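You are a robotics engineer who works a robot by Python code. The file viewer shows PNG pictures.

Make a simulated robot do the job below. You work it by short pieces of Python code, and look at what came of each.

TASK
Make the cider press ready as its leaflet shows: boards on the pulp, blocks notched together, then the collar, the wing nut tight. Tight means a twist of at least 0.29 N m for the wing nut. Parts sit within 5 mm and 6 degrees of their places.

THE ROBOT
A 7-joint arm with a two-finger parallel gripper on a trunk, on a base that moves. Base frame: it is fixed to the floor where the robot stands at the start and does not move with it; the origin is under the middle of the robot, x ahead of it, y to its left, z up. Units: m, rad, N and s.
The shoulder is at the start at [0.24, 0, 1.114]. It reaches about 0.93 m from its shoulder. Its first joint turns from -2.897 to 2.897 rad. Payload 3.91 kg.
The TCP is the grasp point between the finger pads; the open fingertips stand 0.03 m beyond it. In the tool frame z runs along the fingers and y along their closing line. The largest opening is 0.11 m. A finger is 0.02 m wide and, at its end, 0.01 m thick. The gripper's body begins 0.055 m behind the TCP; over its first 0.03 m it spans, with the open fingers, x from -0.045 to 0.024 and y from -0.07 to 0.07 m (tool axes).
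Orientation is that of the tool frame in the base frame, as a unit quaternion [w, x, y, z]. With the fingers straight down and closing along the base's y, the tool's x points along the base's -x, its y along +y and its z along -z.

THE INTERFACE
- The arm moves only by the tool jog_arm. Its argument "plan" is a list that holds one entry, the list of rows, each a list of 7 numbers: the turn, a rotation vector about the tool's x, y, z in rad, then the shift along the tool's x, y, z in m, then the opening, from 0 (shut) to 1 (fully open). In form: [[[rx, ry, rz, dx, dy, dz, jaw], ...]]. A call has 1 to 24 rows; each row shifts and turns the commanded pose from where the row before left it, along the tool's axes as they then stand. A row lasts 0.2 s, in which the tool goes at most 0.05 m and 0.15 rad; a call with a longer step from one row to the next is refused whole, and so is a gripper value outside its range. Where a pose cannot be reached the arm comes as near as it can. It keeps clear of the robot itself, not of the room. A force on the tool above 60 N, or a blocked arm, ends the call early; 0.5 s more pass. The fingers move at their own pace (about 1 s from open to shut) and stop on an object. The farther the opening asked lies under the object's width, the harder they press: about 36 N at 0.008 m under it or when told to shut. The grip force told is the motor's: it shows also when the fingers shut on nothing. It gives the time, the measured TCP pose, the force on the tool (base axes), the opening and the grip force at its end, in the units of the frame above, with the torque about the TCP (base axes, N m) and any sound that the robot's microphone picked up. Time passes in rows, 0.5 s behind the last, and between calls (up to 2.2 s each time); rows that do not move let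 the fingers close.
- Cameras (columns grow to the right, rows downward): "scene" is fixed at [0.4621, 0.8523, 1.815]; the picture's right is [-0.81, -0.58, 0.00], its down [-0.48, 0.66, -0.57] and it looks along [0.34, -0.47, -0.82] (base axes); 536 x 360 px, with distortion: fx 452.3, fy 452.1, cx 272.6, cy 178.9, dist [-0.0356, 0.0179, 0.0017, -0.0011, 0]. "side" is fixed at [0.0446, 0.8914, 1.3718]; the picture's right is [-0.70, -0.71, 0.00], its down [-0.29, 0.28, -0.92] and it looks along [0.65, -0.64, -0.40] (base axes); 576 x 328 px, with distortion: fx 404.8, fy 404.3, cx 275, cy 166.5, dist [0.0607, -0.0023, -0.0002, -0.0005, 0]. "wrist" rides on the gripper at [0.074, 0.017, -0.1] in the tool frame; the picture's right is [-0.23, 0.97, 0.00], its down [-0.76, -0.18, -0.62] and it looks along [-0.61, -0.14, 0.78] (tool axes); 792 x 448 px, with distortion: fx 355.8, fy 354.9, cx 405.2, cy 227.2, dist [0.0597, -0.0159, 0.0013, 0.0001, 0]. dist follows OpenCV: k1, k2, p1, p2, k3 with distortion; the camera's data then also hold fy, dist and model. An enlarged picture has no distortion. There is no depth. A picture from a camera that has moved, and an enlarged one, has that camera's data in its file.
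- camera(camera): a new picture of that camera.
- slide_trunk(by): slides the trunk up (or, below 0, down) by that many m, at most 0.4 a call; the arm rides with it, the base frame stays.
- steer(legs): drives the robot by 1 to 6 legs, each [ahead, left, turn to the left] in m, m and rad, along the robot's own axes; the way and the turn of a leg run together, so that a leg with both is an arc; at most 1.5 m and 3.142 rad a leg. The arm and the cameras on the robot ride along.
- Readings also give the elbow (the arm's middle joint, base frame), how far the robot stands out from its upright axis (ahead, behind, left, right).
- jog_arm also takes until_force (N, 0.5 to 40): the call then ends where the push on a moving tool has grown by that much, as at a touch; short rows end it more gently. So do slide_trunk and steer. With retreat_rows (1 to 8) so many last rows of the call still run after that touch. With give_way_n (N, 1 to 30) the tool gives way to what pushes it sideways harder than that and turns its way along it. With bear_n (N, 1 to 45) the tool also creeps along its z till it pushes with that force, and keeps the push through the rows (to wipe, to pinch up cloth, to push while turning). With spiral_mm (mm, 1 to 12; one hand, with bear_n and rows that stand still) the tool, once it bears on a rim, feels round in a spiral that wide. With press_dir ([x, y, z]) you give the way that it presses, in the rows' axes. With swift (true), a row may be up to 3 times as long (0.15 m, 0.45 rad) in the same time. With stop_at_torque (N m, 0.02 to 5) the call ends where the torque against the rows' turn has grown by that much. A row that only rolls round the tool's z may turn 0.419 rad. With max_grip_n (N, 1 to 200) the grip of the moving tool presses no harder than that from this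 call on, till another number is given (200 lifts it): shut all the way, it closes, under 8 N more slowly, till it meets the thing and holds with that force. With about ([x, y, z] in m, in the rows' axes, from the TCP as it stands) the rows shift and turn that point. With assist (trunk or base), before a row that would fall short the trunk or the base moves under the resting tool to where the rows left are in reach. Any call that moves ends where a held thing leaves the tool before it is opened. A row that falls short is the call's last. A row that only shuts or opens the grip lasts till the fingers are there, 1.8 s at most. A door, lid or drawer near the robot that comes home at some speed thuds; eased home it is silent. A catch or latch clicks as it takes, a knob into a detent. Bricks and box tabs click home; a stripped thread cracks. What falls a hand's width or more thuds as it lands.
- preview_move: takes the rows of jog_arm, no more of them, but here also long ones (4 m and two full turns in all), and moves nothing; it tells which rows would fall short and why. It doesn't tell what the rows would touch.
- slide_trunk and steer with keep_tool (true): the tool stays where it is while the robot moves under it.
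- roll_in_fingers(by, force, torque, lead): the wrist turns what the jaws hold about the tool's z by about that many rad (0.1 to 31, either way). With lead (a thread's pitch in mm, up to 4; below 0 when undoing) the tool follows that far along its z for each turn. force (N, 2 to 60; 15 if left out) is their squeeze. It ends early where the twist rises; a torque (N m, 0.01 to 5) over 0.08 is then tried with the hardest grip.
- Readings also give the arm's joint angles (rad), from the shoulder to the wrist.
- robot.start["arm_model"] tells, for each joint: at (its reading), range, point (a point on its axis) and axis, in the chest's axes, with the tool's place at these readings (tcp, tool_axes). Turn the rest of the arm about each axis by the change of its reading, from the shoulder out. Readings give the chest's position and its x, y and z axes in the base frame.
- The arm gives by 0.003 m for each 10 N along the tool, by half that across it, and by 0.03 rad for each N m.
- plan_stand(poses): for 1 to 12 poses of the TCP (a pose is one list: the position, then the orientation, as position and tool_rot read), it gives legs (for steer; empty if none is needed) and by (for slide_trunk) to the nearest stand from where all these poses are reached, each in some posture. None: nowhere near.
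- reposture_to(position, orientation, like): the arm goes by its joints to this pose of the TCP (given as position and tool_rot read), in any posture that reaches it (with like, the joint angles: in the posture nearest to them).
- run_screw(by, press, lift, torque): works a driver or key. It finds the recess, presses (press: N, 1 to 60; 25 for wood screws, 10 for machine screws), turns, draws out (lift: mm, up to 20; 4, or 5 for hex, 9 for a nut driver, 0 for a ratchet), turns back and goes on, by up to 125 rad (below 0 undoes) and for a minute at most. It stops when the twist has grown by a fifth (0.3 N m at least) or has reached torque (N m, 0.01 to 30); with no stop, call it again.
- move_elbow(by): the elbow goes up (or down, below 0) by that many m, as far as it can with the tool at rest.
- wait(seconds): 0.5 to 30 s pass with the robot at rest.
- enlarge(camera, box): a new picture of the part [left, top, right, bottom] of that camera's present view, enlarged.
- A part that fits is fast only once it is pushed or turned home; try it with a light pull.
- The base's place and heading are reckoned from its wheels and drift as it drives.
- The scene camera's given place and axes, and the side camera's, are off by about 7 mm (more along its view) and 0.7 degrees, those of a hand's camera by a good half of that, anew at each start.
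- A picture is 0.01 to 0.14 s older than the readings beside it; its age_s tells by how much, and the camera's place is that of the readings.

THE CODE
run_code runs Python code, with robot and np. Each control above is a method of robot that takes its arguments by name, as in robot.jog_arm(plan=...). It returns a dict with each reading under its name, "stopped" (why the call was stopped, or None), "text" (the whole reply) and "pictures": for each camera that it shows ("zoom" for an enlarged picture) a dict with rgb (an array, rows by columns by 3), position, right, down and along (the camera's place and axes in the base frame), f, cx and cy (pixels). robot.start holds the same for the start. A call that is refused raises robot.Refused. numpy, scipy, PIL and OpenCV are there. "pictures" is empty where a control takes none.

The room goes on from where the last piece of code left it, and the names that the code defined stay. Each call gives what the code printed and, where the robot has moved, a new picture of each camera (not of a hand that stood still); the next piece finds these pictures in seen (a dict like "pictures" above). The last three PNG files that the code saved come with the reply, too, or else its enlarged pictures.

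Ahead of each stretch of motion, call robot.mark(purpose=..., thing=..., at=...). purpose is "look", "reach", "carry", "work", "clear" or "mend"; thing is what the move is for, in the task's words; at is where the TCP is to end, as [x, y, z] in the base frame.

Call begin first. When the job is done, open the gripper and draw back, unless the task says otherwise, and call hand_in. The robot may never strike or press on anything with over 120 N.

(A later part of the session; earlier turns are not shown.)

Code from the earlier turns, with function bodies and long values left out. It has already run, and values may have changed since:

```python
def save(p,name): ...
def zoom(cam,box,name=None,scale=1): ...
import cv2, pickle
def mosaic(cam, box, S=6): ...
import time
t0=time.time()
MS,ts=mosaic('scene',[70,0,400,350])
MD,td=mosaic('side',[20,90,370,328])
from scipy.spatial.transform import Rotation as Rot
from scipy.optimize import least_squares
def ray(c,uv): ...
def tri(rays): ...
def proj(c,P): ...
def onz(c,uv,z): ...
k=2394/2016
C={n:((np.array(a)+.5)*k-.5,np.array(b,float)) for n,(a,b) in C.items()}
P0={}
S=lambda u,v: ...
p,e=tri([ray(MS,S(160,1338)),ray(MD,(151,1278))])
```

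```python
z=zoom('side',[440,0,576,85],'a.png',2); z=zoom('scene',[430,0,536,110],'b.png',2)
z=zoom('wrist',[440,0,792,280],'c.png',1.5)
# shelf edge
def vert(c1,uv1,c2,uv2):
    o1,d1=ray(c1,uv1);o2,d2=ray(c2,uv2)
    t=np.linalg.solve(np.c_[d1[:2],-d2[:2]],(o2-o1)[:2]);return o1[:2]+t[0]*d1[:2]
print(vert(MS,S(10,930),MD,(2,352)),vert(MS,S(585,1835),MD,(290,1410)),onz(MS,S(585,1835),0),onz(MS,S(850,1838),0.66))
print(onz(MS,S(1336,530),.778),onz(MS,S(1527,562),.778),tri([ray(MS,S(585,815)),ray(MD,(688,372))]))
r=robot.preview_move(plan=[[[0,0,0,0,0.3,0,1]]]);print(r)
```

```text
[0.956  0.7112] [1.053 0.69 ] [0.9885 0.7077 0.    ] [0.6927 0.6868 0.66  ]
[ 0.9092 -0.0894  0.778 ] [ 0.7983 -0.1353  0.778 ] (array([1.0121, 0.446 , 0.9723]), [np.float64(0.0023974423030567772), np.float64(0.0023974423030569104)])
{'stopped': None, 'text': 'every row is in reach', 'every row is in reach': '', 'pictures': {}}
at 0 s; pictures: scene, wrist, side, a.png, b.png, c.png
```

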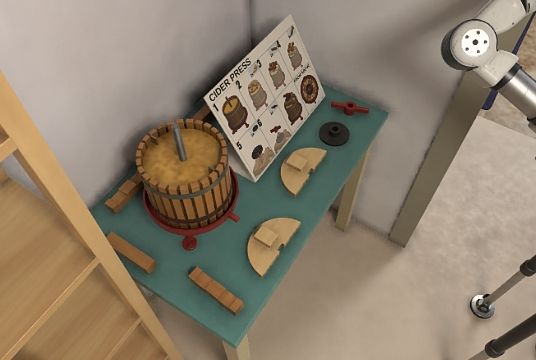

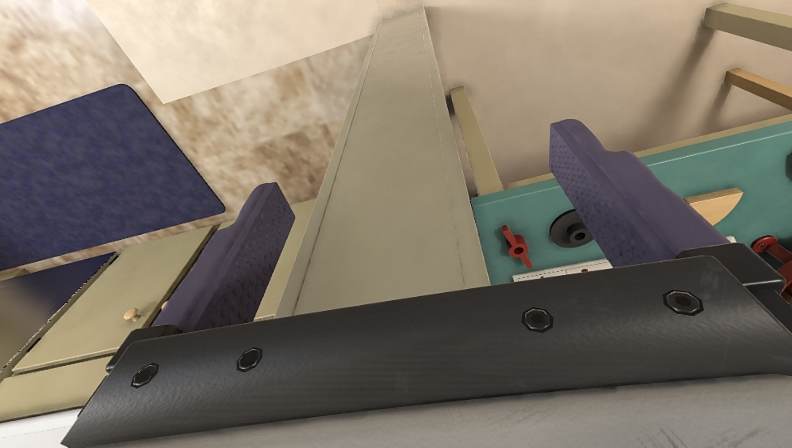

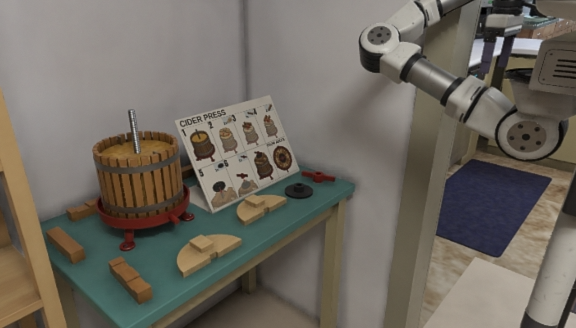

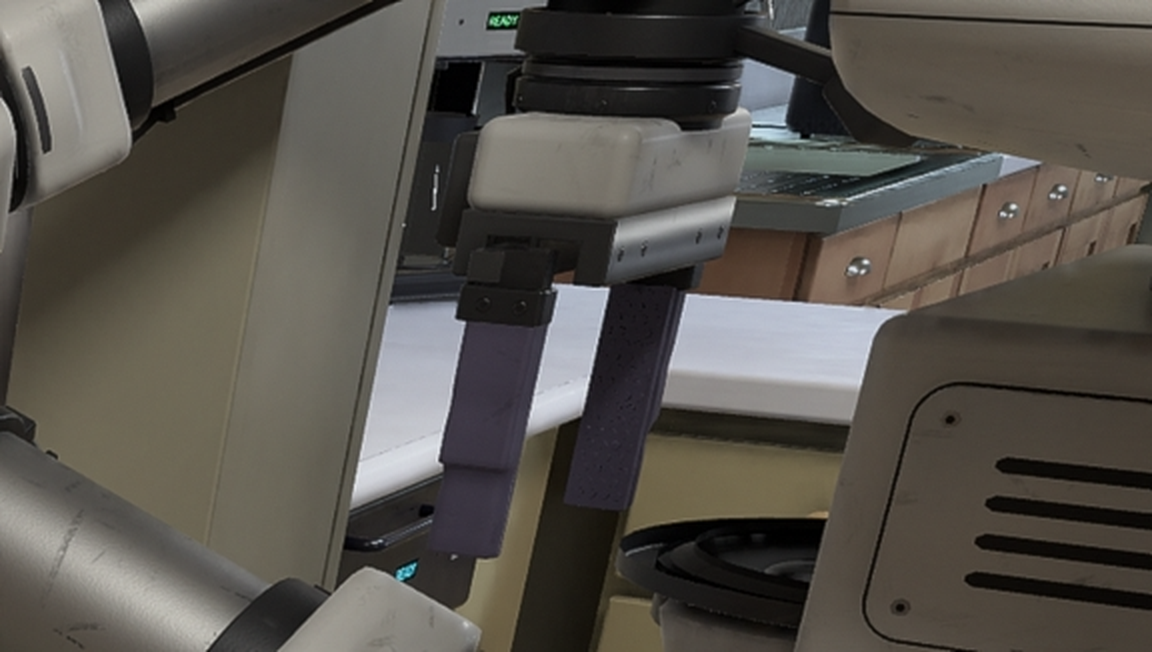

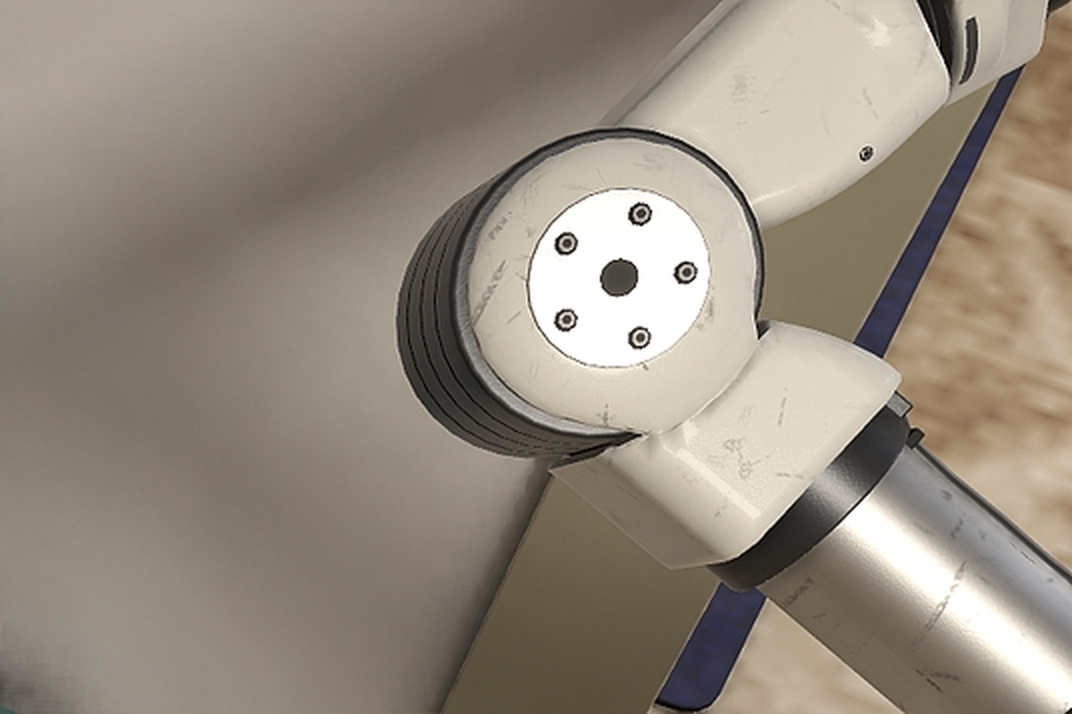

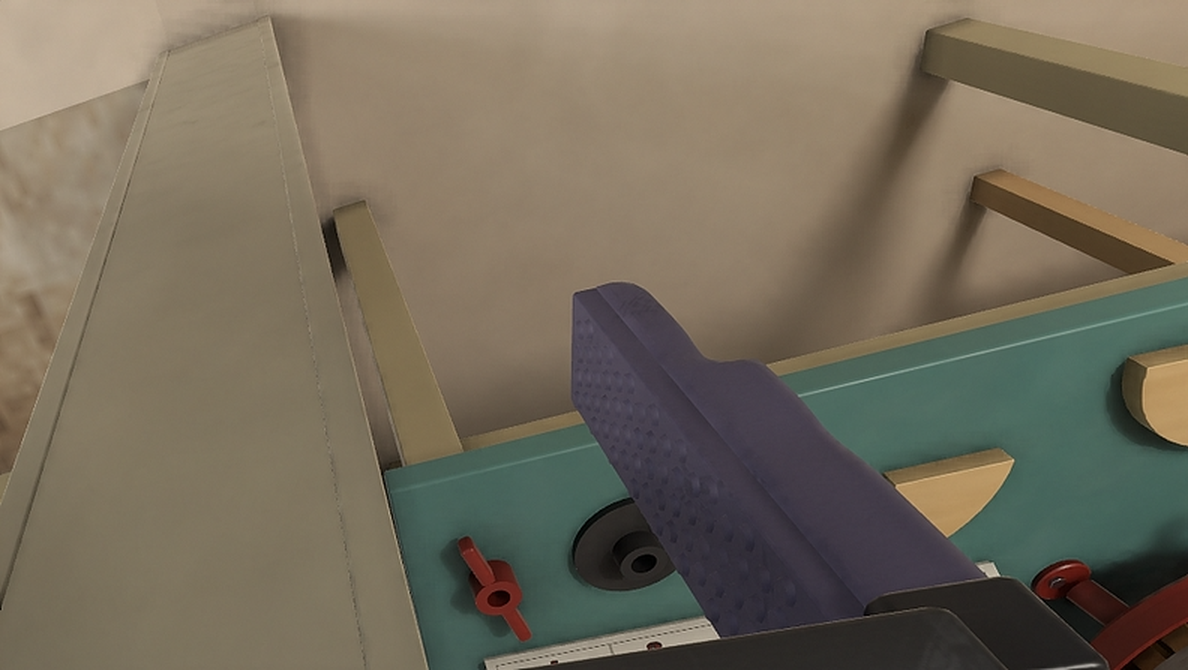

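```python
AM=robot.start['arm_model']
q0=np.array(AM['at']);PT=np.array(AM['point']);AX=np.array(AM['axis']);AX/=np.linalg.norm(AX,axis=1)[:,None];RG=np.array(AM['range'])
T0=np.array(AM['tcp']);R0=np.array(AM['tool_axes']).T
def fk(q,chest=np.zeros(3),Rc=np.eye(3)):
    R=Rc.copy();t=np.array(chest,float);pts=[]
    for i in range(7):
        pts.append(R@PT[i]+t)
        Ri=Rot.from_rotvec(AX[i]*(q[i]-q0[i])).as_matrix()
        t=t+R@(PT[i]-Ri@PT[i]);R=R@Ri
    return R@T0+t,R@R0,np.array(pts)
def Rtool(psi,tilt=0,roll=0):
    # psi: heading of the tool's x (deg); tilt>0: the hand leans back toward the tool's -x side
    c,s=np.cos(np.radians(psi)),np.sin(np.radians(psi))
    R=np.array([[c,s,0],[s,-c,0],[0,0,-1.]]).T
    return R@Rot.from_euler('y',tilt,degrees=True).as_matrix()@Rot.from_euler('x',roll,degrees=True).as_matrix()
def ik(p,R,chest,Rc=np.eye(3),qs=None,wup=0.02):
    qs=np.array([0,2.,0.1,1.2,0,.8,0]) if qs is None else np.array(qs)
    def f(q):
        t,Rq,pts=fk(q,chest,Rc)
        return np.r_[(t-p)*10,Rot.from_matrix(Rq@R.T).as_rotvec()*3,wup*(pts[3][2]-2),0.002*(q-qs)]
    s=least_squares(f,np.clip(qs,RG[:,0]+.03,RG[:,1]-.03),bounds=(RG[:,0]+.02,RG[:,1]-.02))
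    return s.x,np.linalg.norm(s.fun[:6])
def segd(P,a,b):
    P=np.atleast_2d(P);t=((P-a)@(b-a)/((b-a)@(b-a))).clip(0,1);return np.linalg.norm(P-a-t[:,None]*(b-a),axis=1).min()
th=np.linspace(0,2*np.pi,60)
OBS={'rim':np.c_[1.015+.112*np.cos(th),.444+.112*np.sin(th),th*0+.993],'screw':np.array([[1.015,.444,1.086]]),'leaf':np.linspace(P0['lf1'],P0['lf2'],60),
'post':np.linspace([.98,.71,.7],[.98,.71,1.8],60)}
TG={'A':([.81,.413,.795],Rtool(2)),'B':([.88,.168,.795],Rtool(3)),'pA':([1.012,.51,1.015],Rtool(93)),'pAhi':([1.012,.51,1.14],Rtool(93)),'L1':([.78,.6,.79],Rtool(0)),'L2':([1.197,.545,.79],Rtool(-87)),'L2t':([1.197,.545,.79],Rtool(-87,20)),
'U1':([1.055,.651,.79],Rtool(3)),'U2':([1.218,.15,.79],Rtool(93)),'nut':([.853,-.118,.79],Rtool(25-180)),'top':([1.015,.444,1.15],Rtool(0))}
for by in (.28,.36,.42):
    ch=np.array([.35+.137,by,1.16]);print('base y',by)
    for n,(p,R) in TG.items():
        q,e=ik(np.array(p),R,ch);pts=fk(q,ch)[2]
        print(' ',n,q.round(2),round(e,3),'elb',pts[3].round(2),{o:round(min(segd(P,pts[4],pts[5]),segd(P,pts[3],pts[4])),3) for o,P in OBS.items()})
def quat(R):
    x=Rot.from_matrix(R).as_quat();return [x[3],x[0],x[1],x[2]]
print(robot.plan_stand(poses=[list(map(float,list(p)+quat(R))) for p,R in TG.values()]))
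```

```text
base y 0.28
  A [-1.21  2.07  2.55  2.47  2.06  0.59 -1.29] 0.0 elb [0.72 0.58 1.31] {'rim': np.float64(0.096), 'screw': np.float64(0.218), 'leaf': np.float64(0.293), 'post': np.float64(0.27)}
  B [-0.25  2.1   2.55  2.32  1.81  0.52 -1.98] 0.0 elb [0.91 0.34 1.32] {'rim': np.float64(0.173), 'screw': np.float64(0.224), 'leaf': np.float64(0.194), 'post': np.float64(0.375)}
  pA [ 0.38  2.14 -1.87  1.86 -1.06  1.16 -0.34] 0.0 elb [0.89 0.2  1.35] {'rim': np.float64(0.232), 'screw': np.float64(0.149), 'leaf': np.float64(0.295), 'post': np.float64(0.203)}
  pAhi [ 0.46  2.14 -1.56  1.74 -1.    1.49 -0.36] 0.0 elb [0.87 0.18 1.36] {'rim': np.float64(0.355), 'screw': np.float64(0.264), 'leaf': np.float64(0.371), 'post': np.float64(0.203)}
  L1 [-1.6   2.07  2.55  2.14  1.54  0.51 -0.25] 0.0 elb [0.6  0.61 1.31] {'rim': np.float64(0.17), 'screw': np.float64(0.296), 'leaf': np.float64(0.429), 'post': np.float64(0.228)}
  L2 [-0.65  1.68  2.55  0.85  0.73  0.99  1.64] 0.0 elb [0.89 0.48 1.17] {'rim': np.float64(0.058), 'screw': np.float64(0.083), 'leaf': np.float64(0.248), 'post': np.float64(0.191)}
  L2t [-0.65  1.53  2.55  0.5   0.32  1.24  2.  ] 0.0 elb [0.88 0.48 1.11] {'rim': np.float64(0.059), 'screw': np.float64(0.098), 'leaf': np.float64(0.275), 'post': np.float64(0.162)}
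  U1 [-1.03  1.84  2.55  1.28  0.85  0.81  0.14] 0.0 elb [0.79 0.57 1.23] {'rim': np.float64(0.095), 'screw': np.float64(0.196), 'leaf': np.float64(0.359), 'post': np.float64(0.072)}
  U2 [ 0.49  1.74 -2.55  1.01 -0.76  0.93 -1.47] 0.0 elb [0.91 0.13 1.19] {'rim': np.float64(0.227), 'screw': np.float64(0.321), 'leaf': np.float64(0.068), 'post': np.float64(0.584)}
  nut [0.5  2.   2.55 1.79 1.12 0.6  0.89] 0.0 elb [0.88 0.1  1.28] {'rim': np.float64(0.386), 'screw': np.float64(0.421), 'leaf': np.float64(0.234), 'post': np.float64(0.619)}
  top [-1.39  2.14  1.48  1.82  0.99  1.51 -0.44] 0.0 elb [0.68 0.57 1.36] {'rim': np.float64(0.368), 'screw': np.float64(0.269), 'leaf': np.float64(0.381), 'post': np.float64(0.226)}
base y 0.36
  A [-0.95  2.04  2.55  2.54  2.19  0.66 -1.69] 0.0 elb [0.8  0.62 1.3 ] {'rim': np.float64(0.095), 'screw': np.float64(0.202), 'leaf': np.float64(0.293), 'post': np.float64(0.203)}
  B [-0.    2.1   2.55  2.21  1.63  0.51 -2.01] 0.0 elb [0.91 0.34 1.32] {'rim': np.float64(0.174), 'screw': np.float64(0.227), 'leaf': np.float64(0.193), 'post': np.float64(0.374)}
  pA [ 0.62  2.14 -1.81  1.98 -1.1   1.16 -0.44] 0.0 elb [0.86 0.21 1.35] {'rim': np.float64(0.232), 'screw': np.float64(0.149), 'leaf': np.float64(0.299), 'post': np.float64(0.203)}
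  pAhi [ 0.7   2.14 -1.49  1.86 -1.    1.48 -0.47] 0.0 elb [0.84 0.19 1.36] {'rim': np.float64(0.355), 'screw': np.float64(0.265), 'leaf': np.float64(0.378), 'post': np.float64(0.203)}
  L1 [-1.52  2.08  2.55  2.33  1.86  0.54 -0.7 ] 0.0 elb [0.62 0.69 1.31] {'rim': np.float64(0.17), 'screw': np.float64(0.296), 'leaf': np.float64(0.429), 'post': np.float64(0.228)}
  L2 [-0.59  1.75  2.55  1.05  0.78  0.91  1.44] 0.0 elb [0.9  0.54 1.2 ] {'rim': np.float64(0.07), 'screw': np.float64(0.12), 'leaf': np.float64(0.268), 'post': np.float64(0.152)}
  L2t [-0.65  1.67  2.55  0.88  0.34  1.02  1.84] 0.0 elb [0.89 0.56 1.17] {'rim': np.float64(0.09), 'screw': np.float64(0.156), 'leaf': np.float64(0.318), 'post': np.float64(0.114)}
  U1 [-0.97  1.91  2.55  1.5   0.94  0.72 -0.11] 0.0 elb [0.8  0.64 1.25] {'rim': np.float64(0.099), 'screw': np.float64(0.212), 'leaf': np.float64(0.362), 'post': np.float64(0.055)}
  U2 [ 0.56  1.68 -2.55  0.85 -0.73  0.99 -1.66] 0.0 elb [0.9  0.18 1.17] {'rim': np.float64(0.206), 'screw': np.float64(0.286), 'leaf': np.float64(0.06), 'post': np.float64(0.531)}
  nut [0.65 1.92 2.55 1.52 0.95 0.71 1.02] 0.0 elb [0.85 0.13 1.25] {'rim': np.float64(0.353), 'screw': np.float64(0.389), 'leaf': np.float64(0.238), 'post': np.float64(0.59)}
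  top [-1.27  2.14  1.44  1.89  0.99  1.5  -0.64] 0.0 elb [0.71 0.64 1.36] {'rim': np.float64(0.369), 'screw': np.float64(0.269), 'leaf': np.float64(0.381), 'post': np.float64(0.192)}
base y 0.42
  A [-0.69  2.03  2.55  2.55  2.19  0.67 -1.95] 0.037 elb [0.86 0.62 1.29] {'rim': np.float64(0.088), 'screw': np.float64(0.179), 'leaf': np.float64(0.29), 'post': np.float64(0.152)}
  B [ 0.15  2.08  2.55  2.1   1.46  0.51 -1.97] 0.0 elb [0.91 0.35 1.31] {'rim': np.float64(0.174), 'screw': np.float64(0.226), 'leaf': np.float64(0.194), 'post': np.float64(0.367)}
  pA [ 0.79  2.14 -1.78  2.03 -1.11  1.16 -0.54] 0.0 elb [0.83 0.23 1.35] {'rim': np.float64(0.232), 'screw': np.float64(0.149), 'leaf': np.float64(0.302), 'post': np.float64(0.203)}
  pAhi [ 0.87  2.14 -1.45  1.92 -0.99  1.48 -0.57] 0.0 elb [0.81 0.21 1.36] {'rim': np.float64(0.355), 'screw': np.float64(0.265), 'leaf': np.float64(0.384), 'post': np.float64(0.203)}
  L1 [-1.42  2.06  2.55  2.45  2.06  0.6  -1.03] 0.0 elb [0.66 0.75 1.3 ] {'rim': np.float64(0.17), 'screw': np.float64(0.296), 'leaf': np.float64(0.429), 'post': np.float64(0.228)}
  L2 [-0.52  1.79  2.55  1.14  0.8   0.87  1.31] 0.0 elb [0.91 0.58 1.21] {'rim': np.float64(0.076), 'screw': np.float64(0.14), 'leaf': np.float64(0.276), 'post': np.float64(0.127)}
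  L2t [-0.6   1.73  2.55  1.03  0.34  0.91  1.74] 0.0 elb [0.89 0.61 1.19] {'rim': np.float64(0.104), 'screw': np.float64(0.183), 'leaf': np.float64(0.333), 'post': np.float64(0.086)}
  U1 [-0.9   1.95  2.55  1.62  1.    0.67 -0.29] 0.0 elb [0.82 0.68 1.27] {'rim': np.float64(0.099), 'screw': np.float64(0.22), 'leaf': np.float64(0.362), 'post': np.float64(0.04)}
  U2 [ 0.59  1.6  -2.55  0.64 -0.69  1.08 -1.82] 0.0 elb [0.9  0.24 1.14] {'rim': np.float64(0.177), 'screw': np.float64(0.24), 'leaf': np.float64(0.05), 'post': np.float64(0.48)}
  nut [0.76 1.83 2.55 1.27 0.84 0.82 1.12] 0.0 elb [0.83 0.16 1.22] {'rim': np.float64(0.323), 'screw': np.float64(0.365), 'leaf': np.float64(0.241), 'post': np.float64(0.569)}
  top [-1.15  2.14  1.42  1.92  0.98  1.5  -0.79] 0.0 elb [0.74 0.68 1.36] {'rim': np.float64(0.369), 'screw': np.float64(0.269), 'leaf': np.float64(0.381), 'post': np.float64(0.162)}
{'stopped': None, 'text': 'legs: None\nby: None', 'legs': None, 'by': None, 'pictures': {}}
at 0 s; pictures: scene, wrist, side
```

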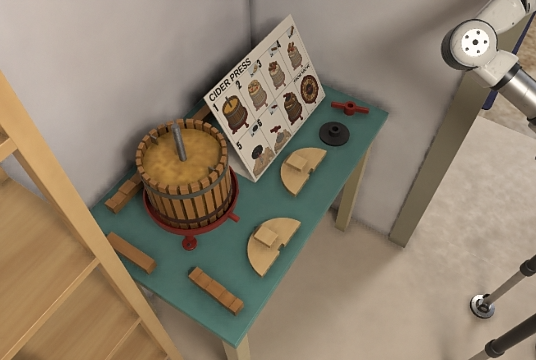

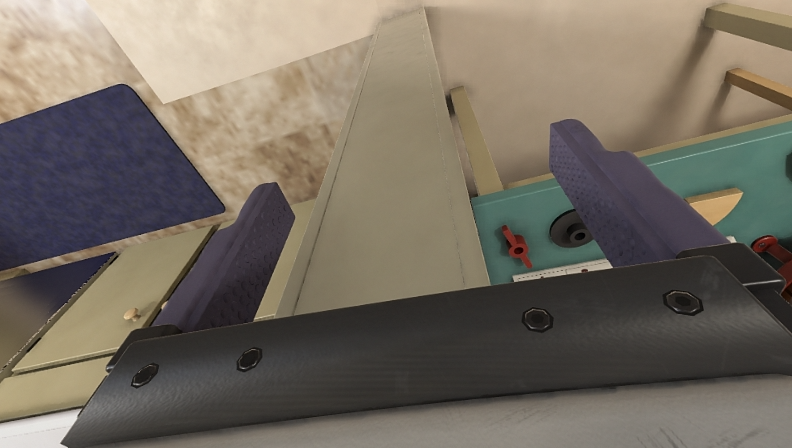

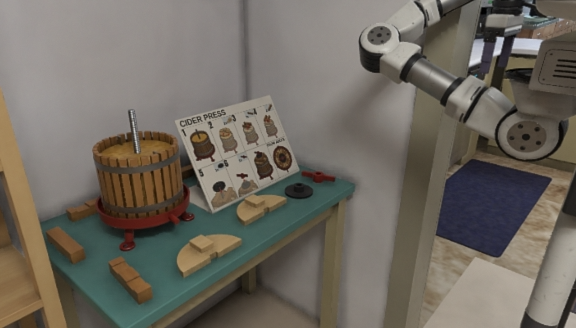

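```python
robot.mark(purpose='reach',thing='first board',at=[0.66,0.05,1.2])
r=robot.steer(legs=[[0.02,0.16,0],[0.22,0.115,0.056]]);print(r['text'])
```

```text
time_s: 3.6
position: [0.6647, 0.0569, 1.2004]
tool_rot: [-0.001, -0.028, 1.0, -0.001]
contact_force: [0.1, -0.3, -1.3]
ft_torque: [-0.05, 0.0, 0.02]
grip_width: 0.1102
finger_force: 0.1
joint angles: [-0.138, 1.857, 0.846, 2.089, 0.909, 1.995, 0.934]
elbow: [0.8169, 0.338, 1.2382]
trunk travel left (down, up): [-0.629, 0.054]
robot x, y, heading: [0.2378, 0.2837, 0.055]
stands out: [0.655, 0.34, 0.34, 0.34]
chest position: [0.38, 0.2927, 1.1127]
chest axes: [[0.9983, 0.0585, -0.0004], [-0.0585, 0.9983, -0.0002], [0.0004, 0.0002, 1.0]]
at 4 s; pictures: scene, wrist, side
```

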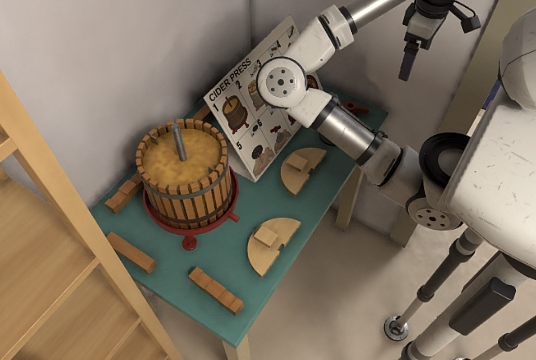

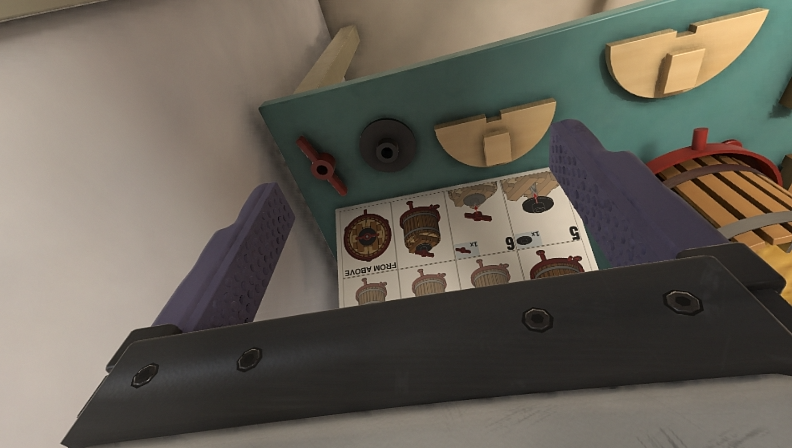

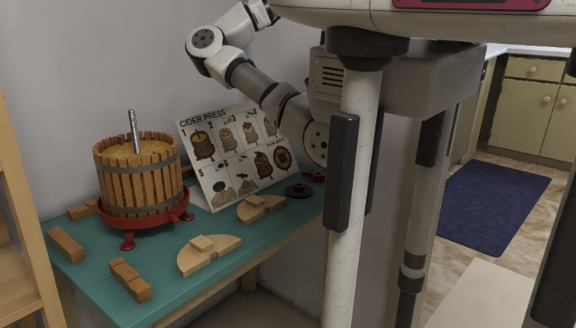

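```python
ST=r
def pose(r):
    w,x,y,z=r['tool_rot'];return np.array(r['position']),Rot.from_quat([x,y,z,w]).as_matrix()
LOG={}
z=zoom('wrist',[310,195,442,270],'a.png',1.5)
zs=zoom('scene',[370,0,500,87],'b.png',2);LOG['s1']=(zs,ST)
W1,_=mosaic('wrist',[250,0,760,230],S=4);save(W1,'w1.png');LOG['w1']=(W1,ST);print(W1['rgb'].shape)
```

```text
(1047, 2113, 3)
at 4 s; pictures: a.png, b.png
```

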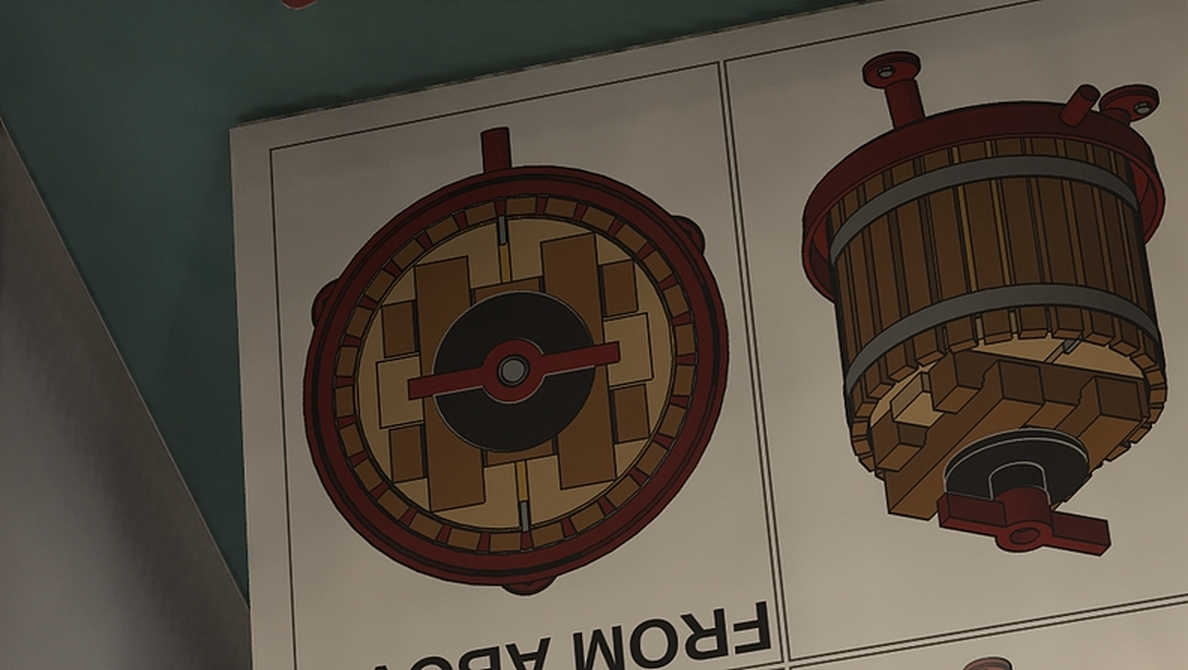

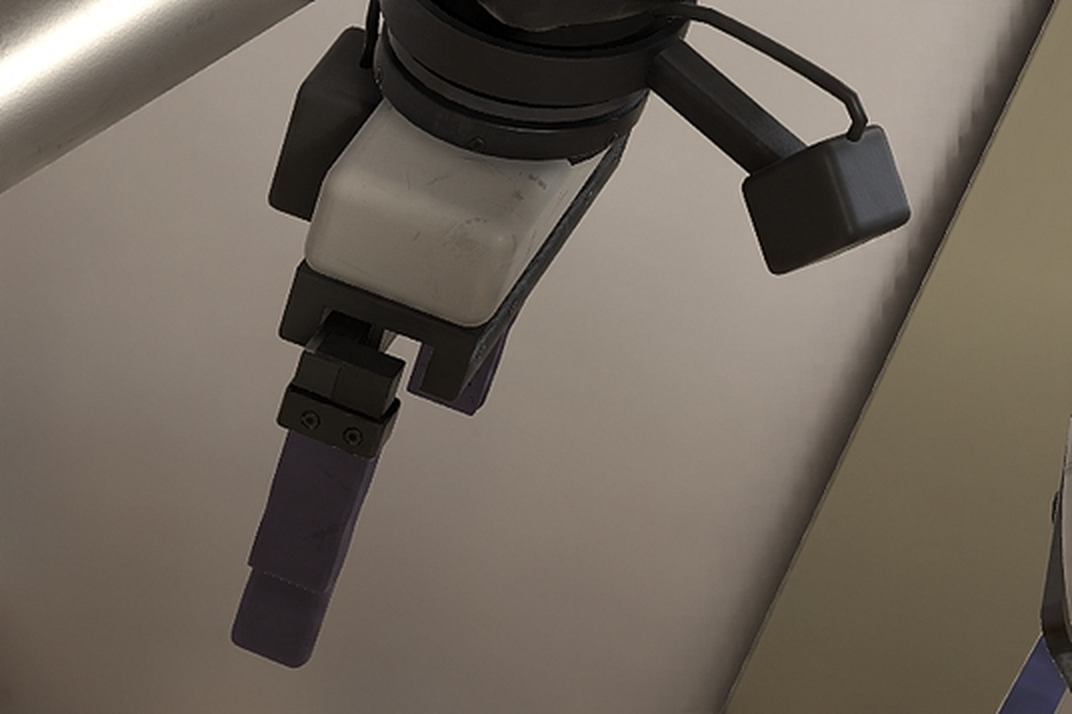

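View /workdir/runs/start0/w1.png

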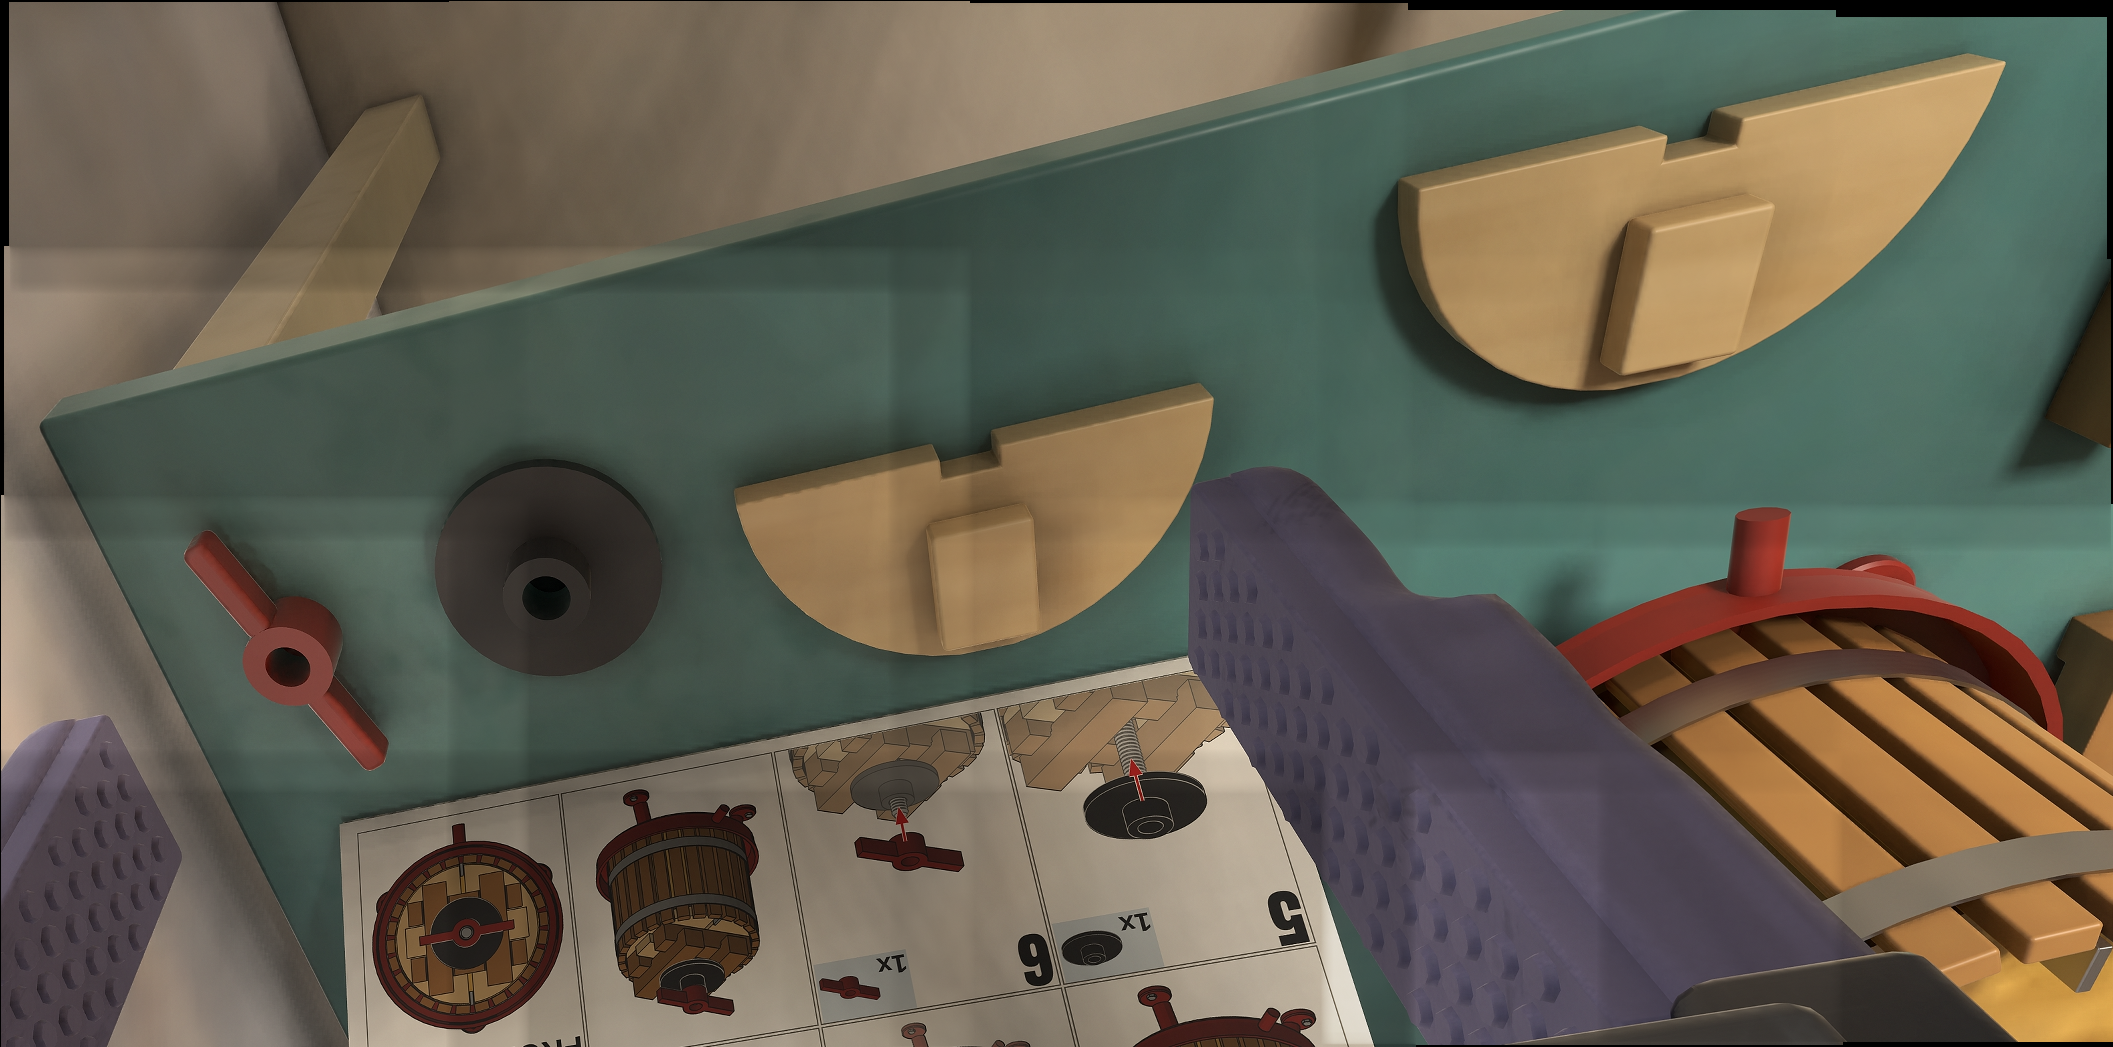

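```python
def camR(c):
    M=np.c_[c['right'],c['down'],c['along']];u,_,v=np.linalg.svd(M);return u@v
def adj(c,d):
    R=camR(c);Rn=R@Rot.from_rotvec(d[3:]).as_matrix();o=dict(c)
    o['position']=np.array(c['position'])+R@d[:3];o['right'],o['down'],o['along']=Rn.T;return o
OB=[]  # (camera name, picture, point name, uv, sigma px)
for n,(a,b) in C.items(): OB+= [('scene',MS,n,a,2.),('side',MD,n,b,2.)]
for n,uv in {'A_c1':(2005,62),'A_c2':(1419,190),'A_c1b':(1969,54),'A_k1':(1620,375),'A_k2':(1650,231),'A_k3':(1774,204),'A_k4':(1736,352),'A_n1':(1743,118),'A_n2':(1667,135),
 'B_c1':(1214,398),'B_c2':(737,504),'B_c1b':(1200,383),'B_k1':(943,651),'B_k2':(934,537),'B_k3':(1034,515),'B_k4':(1040,633),'lf3':(340,824),'collar':(546,598),'nut':(287,666),'finnear':(2084,991)}.items():
    if n!='finnear': OB.append(('wrist',W1,n,np.array(uv,float),2.))
FLAT=[['A_c1','A_c2','A_n1','A_n2','B_c1','B_c2'],['A_c1b','B_c1b','L1_3b','U1_3b','U1_4b','L2_2b'],['A_k1','A_k2','A_k3','A_k4','B_k1','B_k2','B_k3','B_k4'],
 ['L1_1','L1_2','L1_3','L1_4','U1_1','U1_3','U1_4','L2_1','L2_2','L2_3'],['lf1','lf2'],['lf3','lf4'],['finfar','finnear']]
TOOLOB=[] # (camera, picture, p, R, point in tool, uv, sigma)
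CAL={}
def bundle(verbose=True):
    names=sorted({o[2] for o in OB});ix={n:i for i,n in enumerate(names)}
    wp=[];[wp.append(o[1]) for o in OB if o[0]=='wrist' and not any(o[1] is w for w in wp)]
    ci={'scene':0,'side':6,'wrist':12};nb=18+6*len(wp)
    for n in names:
        if n not in P0:P0[n]=tri([ray(o[1],o[3]) for o in OB if o[2]==n])[0]
    x0=np.r_[np.zeros(nb),np.concatenate([P0[n] for n in names])]
    def f(x):
        P=x[nb:].reshape(-1,3);res=[];cache={}
        def get(cn,c):
            if id(c) not in cache:
                a=adj(c,x[ci[cn]:ci[cn]+6])
                for j,w in enumerate(wp):
                    if w is c:a=adj(a,x[18+6*j:24+6*j])
                cache[id(c)]=a
            return cache[id(c)]
        for cn,c,n,uv,s in OB:res.append((proj(get(cn,c),P[ix[n]])[0]-uv)/s)
        for cn,c,Pw,uv,s in TOOLOB:res.append((proj(adj(c,x[ci[cn]:ci[cn]+6]),Pw)[0]-uv)/s)
        for g in FLAT:
            z=np.array([P[ix[n]][2] for n in g]);res.append((z-z.mean())/.0005)
        res.append(x[:12]/np.tile([.009,.009,.012,.01,.01,.01],2));res.append(x[12:18]/np.array([.003,.003,.004,.005,.005,.005]))
        res.append(x[18:nb]/np.tile([.0004]*3+[.001]*3,len(wp)))
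        return np.concatenate(res)
    s=least_squares(f,x0,x_scale=.001,loss='soft_l1',f_scale=2)
    for cn in ci:CAL[cn]=s.x[ci[cn]:ci[cn]+6]
    for n in names:P0[n]=s.x[nb+3*ix[n]:nb+3*ix[n]+3]
    if verbose:
        print(CAL,s.x[18:nb].reshape(-1,6));rr=s.fun[:2*(len(OB)+len(TOOLOB))].reshape(-1,2);print('rms',np.sqrt((rr**2).mean()))
        for o,e in zip(OB+TOOLOB,rr):
            if np.abs(e).max()>2:print('  big',o[0],o[2],e)
        cov=np.linalg.inv(s.jac.T@s.jac);i=nb+3*ix['screw'];print('screw sd',np.sqrt(np.diag(cov))[i:i+3])
bundle()
for n in ['A_c1','A_c2','A_c1b','B_c1','B_c2','B_k1','B_k2','B_k3','B_k4','screw','finfar','finnear','collar','nut']:print(n,P0[n])
p,R=pose(ST)
for sy in (1,-1):
  for sx in (1,-1):
    Pw=p+R@np.array([sx*.01,sy*.0551,.03]);print(sx,sy,proj(W1,Pw),proj(adj(W1,CAL['wrist']),Pw),proj(adj(zs,CAL['scene']),Pw)*2)
```

```text
{'scene': array([-0.0015, -0.0017, -0.0018, -0.0023,  0.0001, -0.0048]), 'side': array([-0.0003, -0.0028,  0.0002, -0.0061, -0.005 , -0.0001]), 'wrist': array([-0.    , -0.0005,  0.0003,  0.0009, -0.0027, -0.0002])} [[-0.     -0.      0.      0.     -0.0001 -0.    ]]
rms 0.33453755289067993
screw sd [0.0061 0.0044 0.0046]
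A_c1 [0.7446 0.5061 0.7602]
A_c2 [0.752  0.3227 0.7601]
A_c1b [0.7446 0.5061 0.7444]
B_c1 [0.8144 0.2589 0.7601]
B_c2 [0.8255 0.0755 0.7601]
B_k1 [0.8959 0.1518 0.7758]
B_k2 [0.8453 0.1502 0.7758]
B_k3 [0.8426 0.1881 0.776 ]
B_k4 [0.8944 0.1903 0.776 ]
screw [1.0183 0.4469 1.0828]
finfar [1.0953 0.4522 0.9903]
finnear [0.9396 0.443  0.9904]
collar [ 0.8474 -0.006   0.7706]
nut [ 0.8594 -0.1197  0.7711]
1 1 [[1157.1703  477.4943]] [[1162.7274  483.3909]] [[308.4715 638.8101]]
-1 1 [[1156.0942  659.1615]] [[1161.5706  665.1684]] [[236.9982 610.1596]]
1 -1 [[ 85.662  704.7203]] [[ 88.9277 710.9181]] [[467.9852 405.367 ]]
-1 -1 [[165.0145 852.2642]] [[168.2979 858.2329]] [[399.3204 379.6908]]
at 4 s; pictures: none, as the robot has not moved
```

```python
for (sx,sy),uv in {(1,1):(1193,486),(-1,1):(1189,668),(1,-1):(110,715),(-1,-1):(182,858)}.items():
    TOOLOB.append(('wrist',W1,p+R@np.array([sx*.01,sy*.0551,.03]),np.array(uv,float),6.))
bundle()
from scipy.spatial.transform import Slerp
CMD={'p':pose(ST)[0],'R':pose(ST)[1],'j':1.0}
def path(wps,v=0.04,w=0.14,sm=2.0,start=None):
    p,R,j=(CMD['p'],CMD['R'],CMD['j']) if start is None else start
    Ps=[np.array(p,float)];Rs=[R];Js=[j];T=[0]
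    for wp in wps:
        p2=np.array(wp[0],float);R2=Rs[-1] if wp[1] is None else wp[1];j2=Js[-1] if len(wp)<3 or wp[2] is None else wp[2];vv=wp[3] if len(wp)>3 else v
        T.append(T[-1]+max(np.linalg.norm(p2-Ps[-1])/vv,Rot.from_matrix(Rs[-1].T@R2).magnitude()/w,1e-3));Ps.append(p2);Rs.append(R2);Js.append(j2)
    T=np.array(T);Ps=np.array(Ps);sl=Slerp(T,Rot.from_matrix(np.array(Rs)))
    n=int(np.ceil(T[-1]+sm-1e-6));out=[]
    for t in np.linspace(0,T[-1]+sm,n+1)[1:]:
        tt=np.clip(np.linspace(t-sm,t,21),0,T[-1])
        out.append((np.array([np.interp(tt,T,Ps[:,i]).mean() for i in range(3)]),sl(tt).mean().as_matrix(),float(np.interp(tt,T,Js).mean())))
    return out
def torows(pts,start=None):
    p,R=(CMD['p'],CMD['R']) if start is None else start[:2];rows=[]
    for p2,R2,j in pts:
        rows.append([float(a) for a in np.r_[Rot.from_matrix(R.T@R2).as_rotvec(),R.T@(p2-p),min(1,max(0,j))]]);p,R=p2,R2
    return rows
def show(r):
    p,R=pose(r)
    print('t',r['time_s'],'p',p,'err mm',((p-CMD['p'])*1e3).round(1),'deg',np.degrees(Rot.from_matrix(R@CMD['R'].T).as_rotvec()).round(2),'F',r['contact_force'],'T',r['ft_torque'],'w',r['grip_width'],r['finger_force'],'\n  q',r['joint angles'],'elb',r['elbow'],'chest',r['chest position'],'stop:',r['stopped'],{k:v for k,v in r.items() if k not in robot.start})
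def run(pts,**kw):
    global ST
    rows=torows(pts);n=int(np.ceil(len(rows)/24));m=int(np.ceil(len(rows)/n))
    for i in range(0,len(rows),m):
        ST=robot.jog_arm(plan=[rows[i:i+m]],**kw);e=pts[min(i+m,len(rows))-1];CMD.update(p=e[0],R=e[1],j=e[2])
        if ST['stopped']:
            show(ST);CMD.update(p=pose(ST)[0],R=pose(ST)[1]);return ST
    show(ST);return ST
def prev(pts):
    st=max(1,int(np.ceil(len(pts)/23)));sub=pts[st-1::st]
    if sub[-1] is not pts[-1]:sub=sub+[pts[-1]]
    t=robot.preview_move(plan=[torows(sub)])['text'];print(len(pts),'rows:',t);return t.startswith('every')
def jaw(wd):return wd/0.1102
cB=np.mean([P0['B_k%d'%i] for i in (1,2,3,4)],0);d=P0['B_c1']-P0['B_c2'];aB=np.degrees(np.arctan2(d[1],d[0]))-90;print(cB,aB)
pts=path([([0.79,0.10,1.07],Rtool(-87),0.8),([cB[0]+.008,cB[1],0.875],Rtool(aB),jaw(.062))],w=.148,sm=2.5)
if prev(pts):
    robot.mark(purpose='reach',thing='first board',at=[float(cB[0]+.008),float(cB[1]),0.793])
    run(pts)
```

```text
{'scene': array([-0.0009, -0.0017, -0.0017, -0.0021,  0.0001, -0.0051]), 'side': array([ 0.0011, -0.0016, -0.    , -0.0061, -0.0051, -0.0003]), 'wrist': array([-0.0023, -0.001 ,  0.0014,  0.0008, -0.0031, -0.0007])} [[ 0.     -0.      0.      0.     -0.0001  0.    ]]
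rms 0.3355819866547815
screw sd [0.0048 0.0037 0.0031]
[0.8703 0.1679 0.7732] 3.49521699241312
24 rows: every row is in reach
t 9.0 p [0.8778 0.1693 0.8763] err mm [-0.5  1.4  1.3] deg [0.11 0.   0.4 ] F [0.2, -0.8, -0.8] T [0.03, -0.01, -0.02] w 0.0619 0.1 
  q [-0.623, 1.838, 1.824, 2.093, 1.456, 1.227, -1.422] elb [0.7723, 0.4952, 1.2013] chest [0.3801, 0.2928, 1.1127] stop: None {"joints allow a turn about the tool's z of": [4.363, -1.571]}
at 9 s; pictures: scene, wrist, side
```

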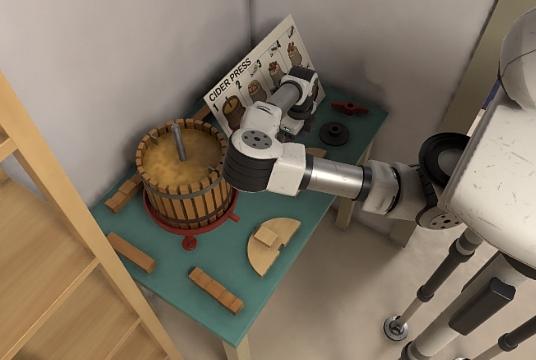

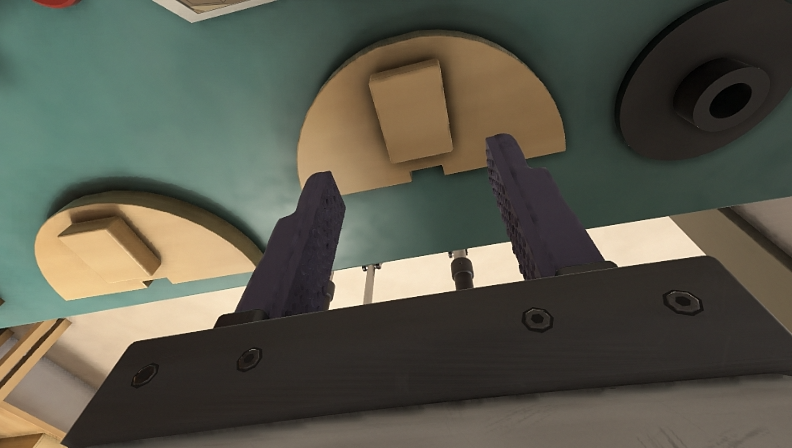

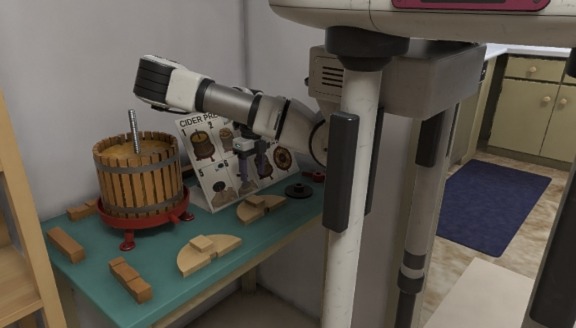

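```python
def wmos(box,nx,ny,S=2.5,cam='wrist'):
    W,H={'scene':(536,360),'side':(576,328),'wrist':(792,448)}[cam]
    xs=np.linspace(box[0],box[2],nx+1);ys=np.linspace(box[1],box[3],ny+1)
    tiles=[zoom(cam,[float(max(0,xs[i]-4)),float(max(0,ys[j]-4)),float(min(W,xs[i+1]+4)),float(min(H,ys[j+1]+4))]) for j in range(ny) for i in range(nx)]
    f0,cx0,cy0={'scene':(452.3,272.6,178.9),'side':(404.8,275,166.5),'wrist':(355.8,405.2,227.2)}[cam];F=f0*S
    cx,cy=(cx0-box[0])*S,(cy0-box[1])*S;Wm,Hm=int((box[2]-box[0])*S),int((box[3]-box[1])*S)
    acc=np.zeros((Hm,Wm,3)); ws=np.zeros((Hm,Wm))
    for t in tiles:
        s=F/t['f']; M=np.array([[s,0,cx-s*t['cx']],[0,s,cy-s*t['cy']]]);h,w=t['rgb'].shape[:2]
        wt=np.outer(np.minimum(np.arange(h),np.arange(h)[::-1]).clip(0,40),np.minimum(np.arange(w),np.arange(w)[::-1]).clip(0,40)).astype(np.float32)
        a=cv2.warpAffine(t['rgb'].astype(np.float32),M,(Wm,Hm),flags=cv2.INTER_CUBIC,borderMode=cv2.BORDER_REPLICATE);b=cv2.warpAffine(wt,M,(Wm,Hm))
        acc+=a*b[...,None]; ws+=b
    t=tiles[0]
    return dict(rgb=(acc/np.maximum(ws,1e-6)[...,None]).clip(0,255).astype(np.uint8),position=t['position'],right=t['right'],down=t['down'],along=t['along'],f=F,cx=cx,cy=cy,cam=cam,st=ST)
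W2=wmos([20,0,792,320],3,2,S=2.5);save(W2,'w.png')
D2=wmos([215,125,311,230],1,2,S=10,cam='side');save(D2,'b.png')
```

```text
at 9 s; pictures: w.png, b.png
```

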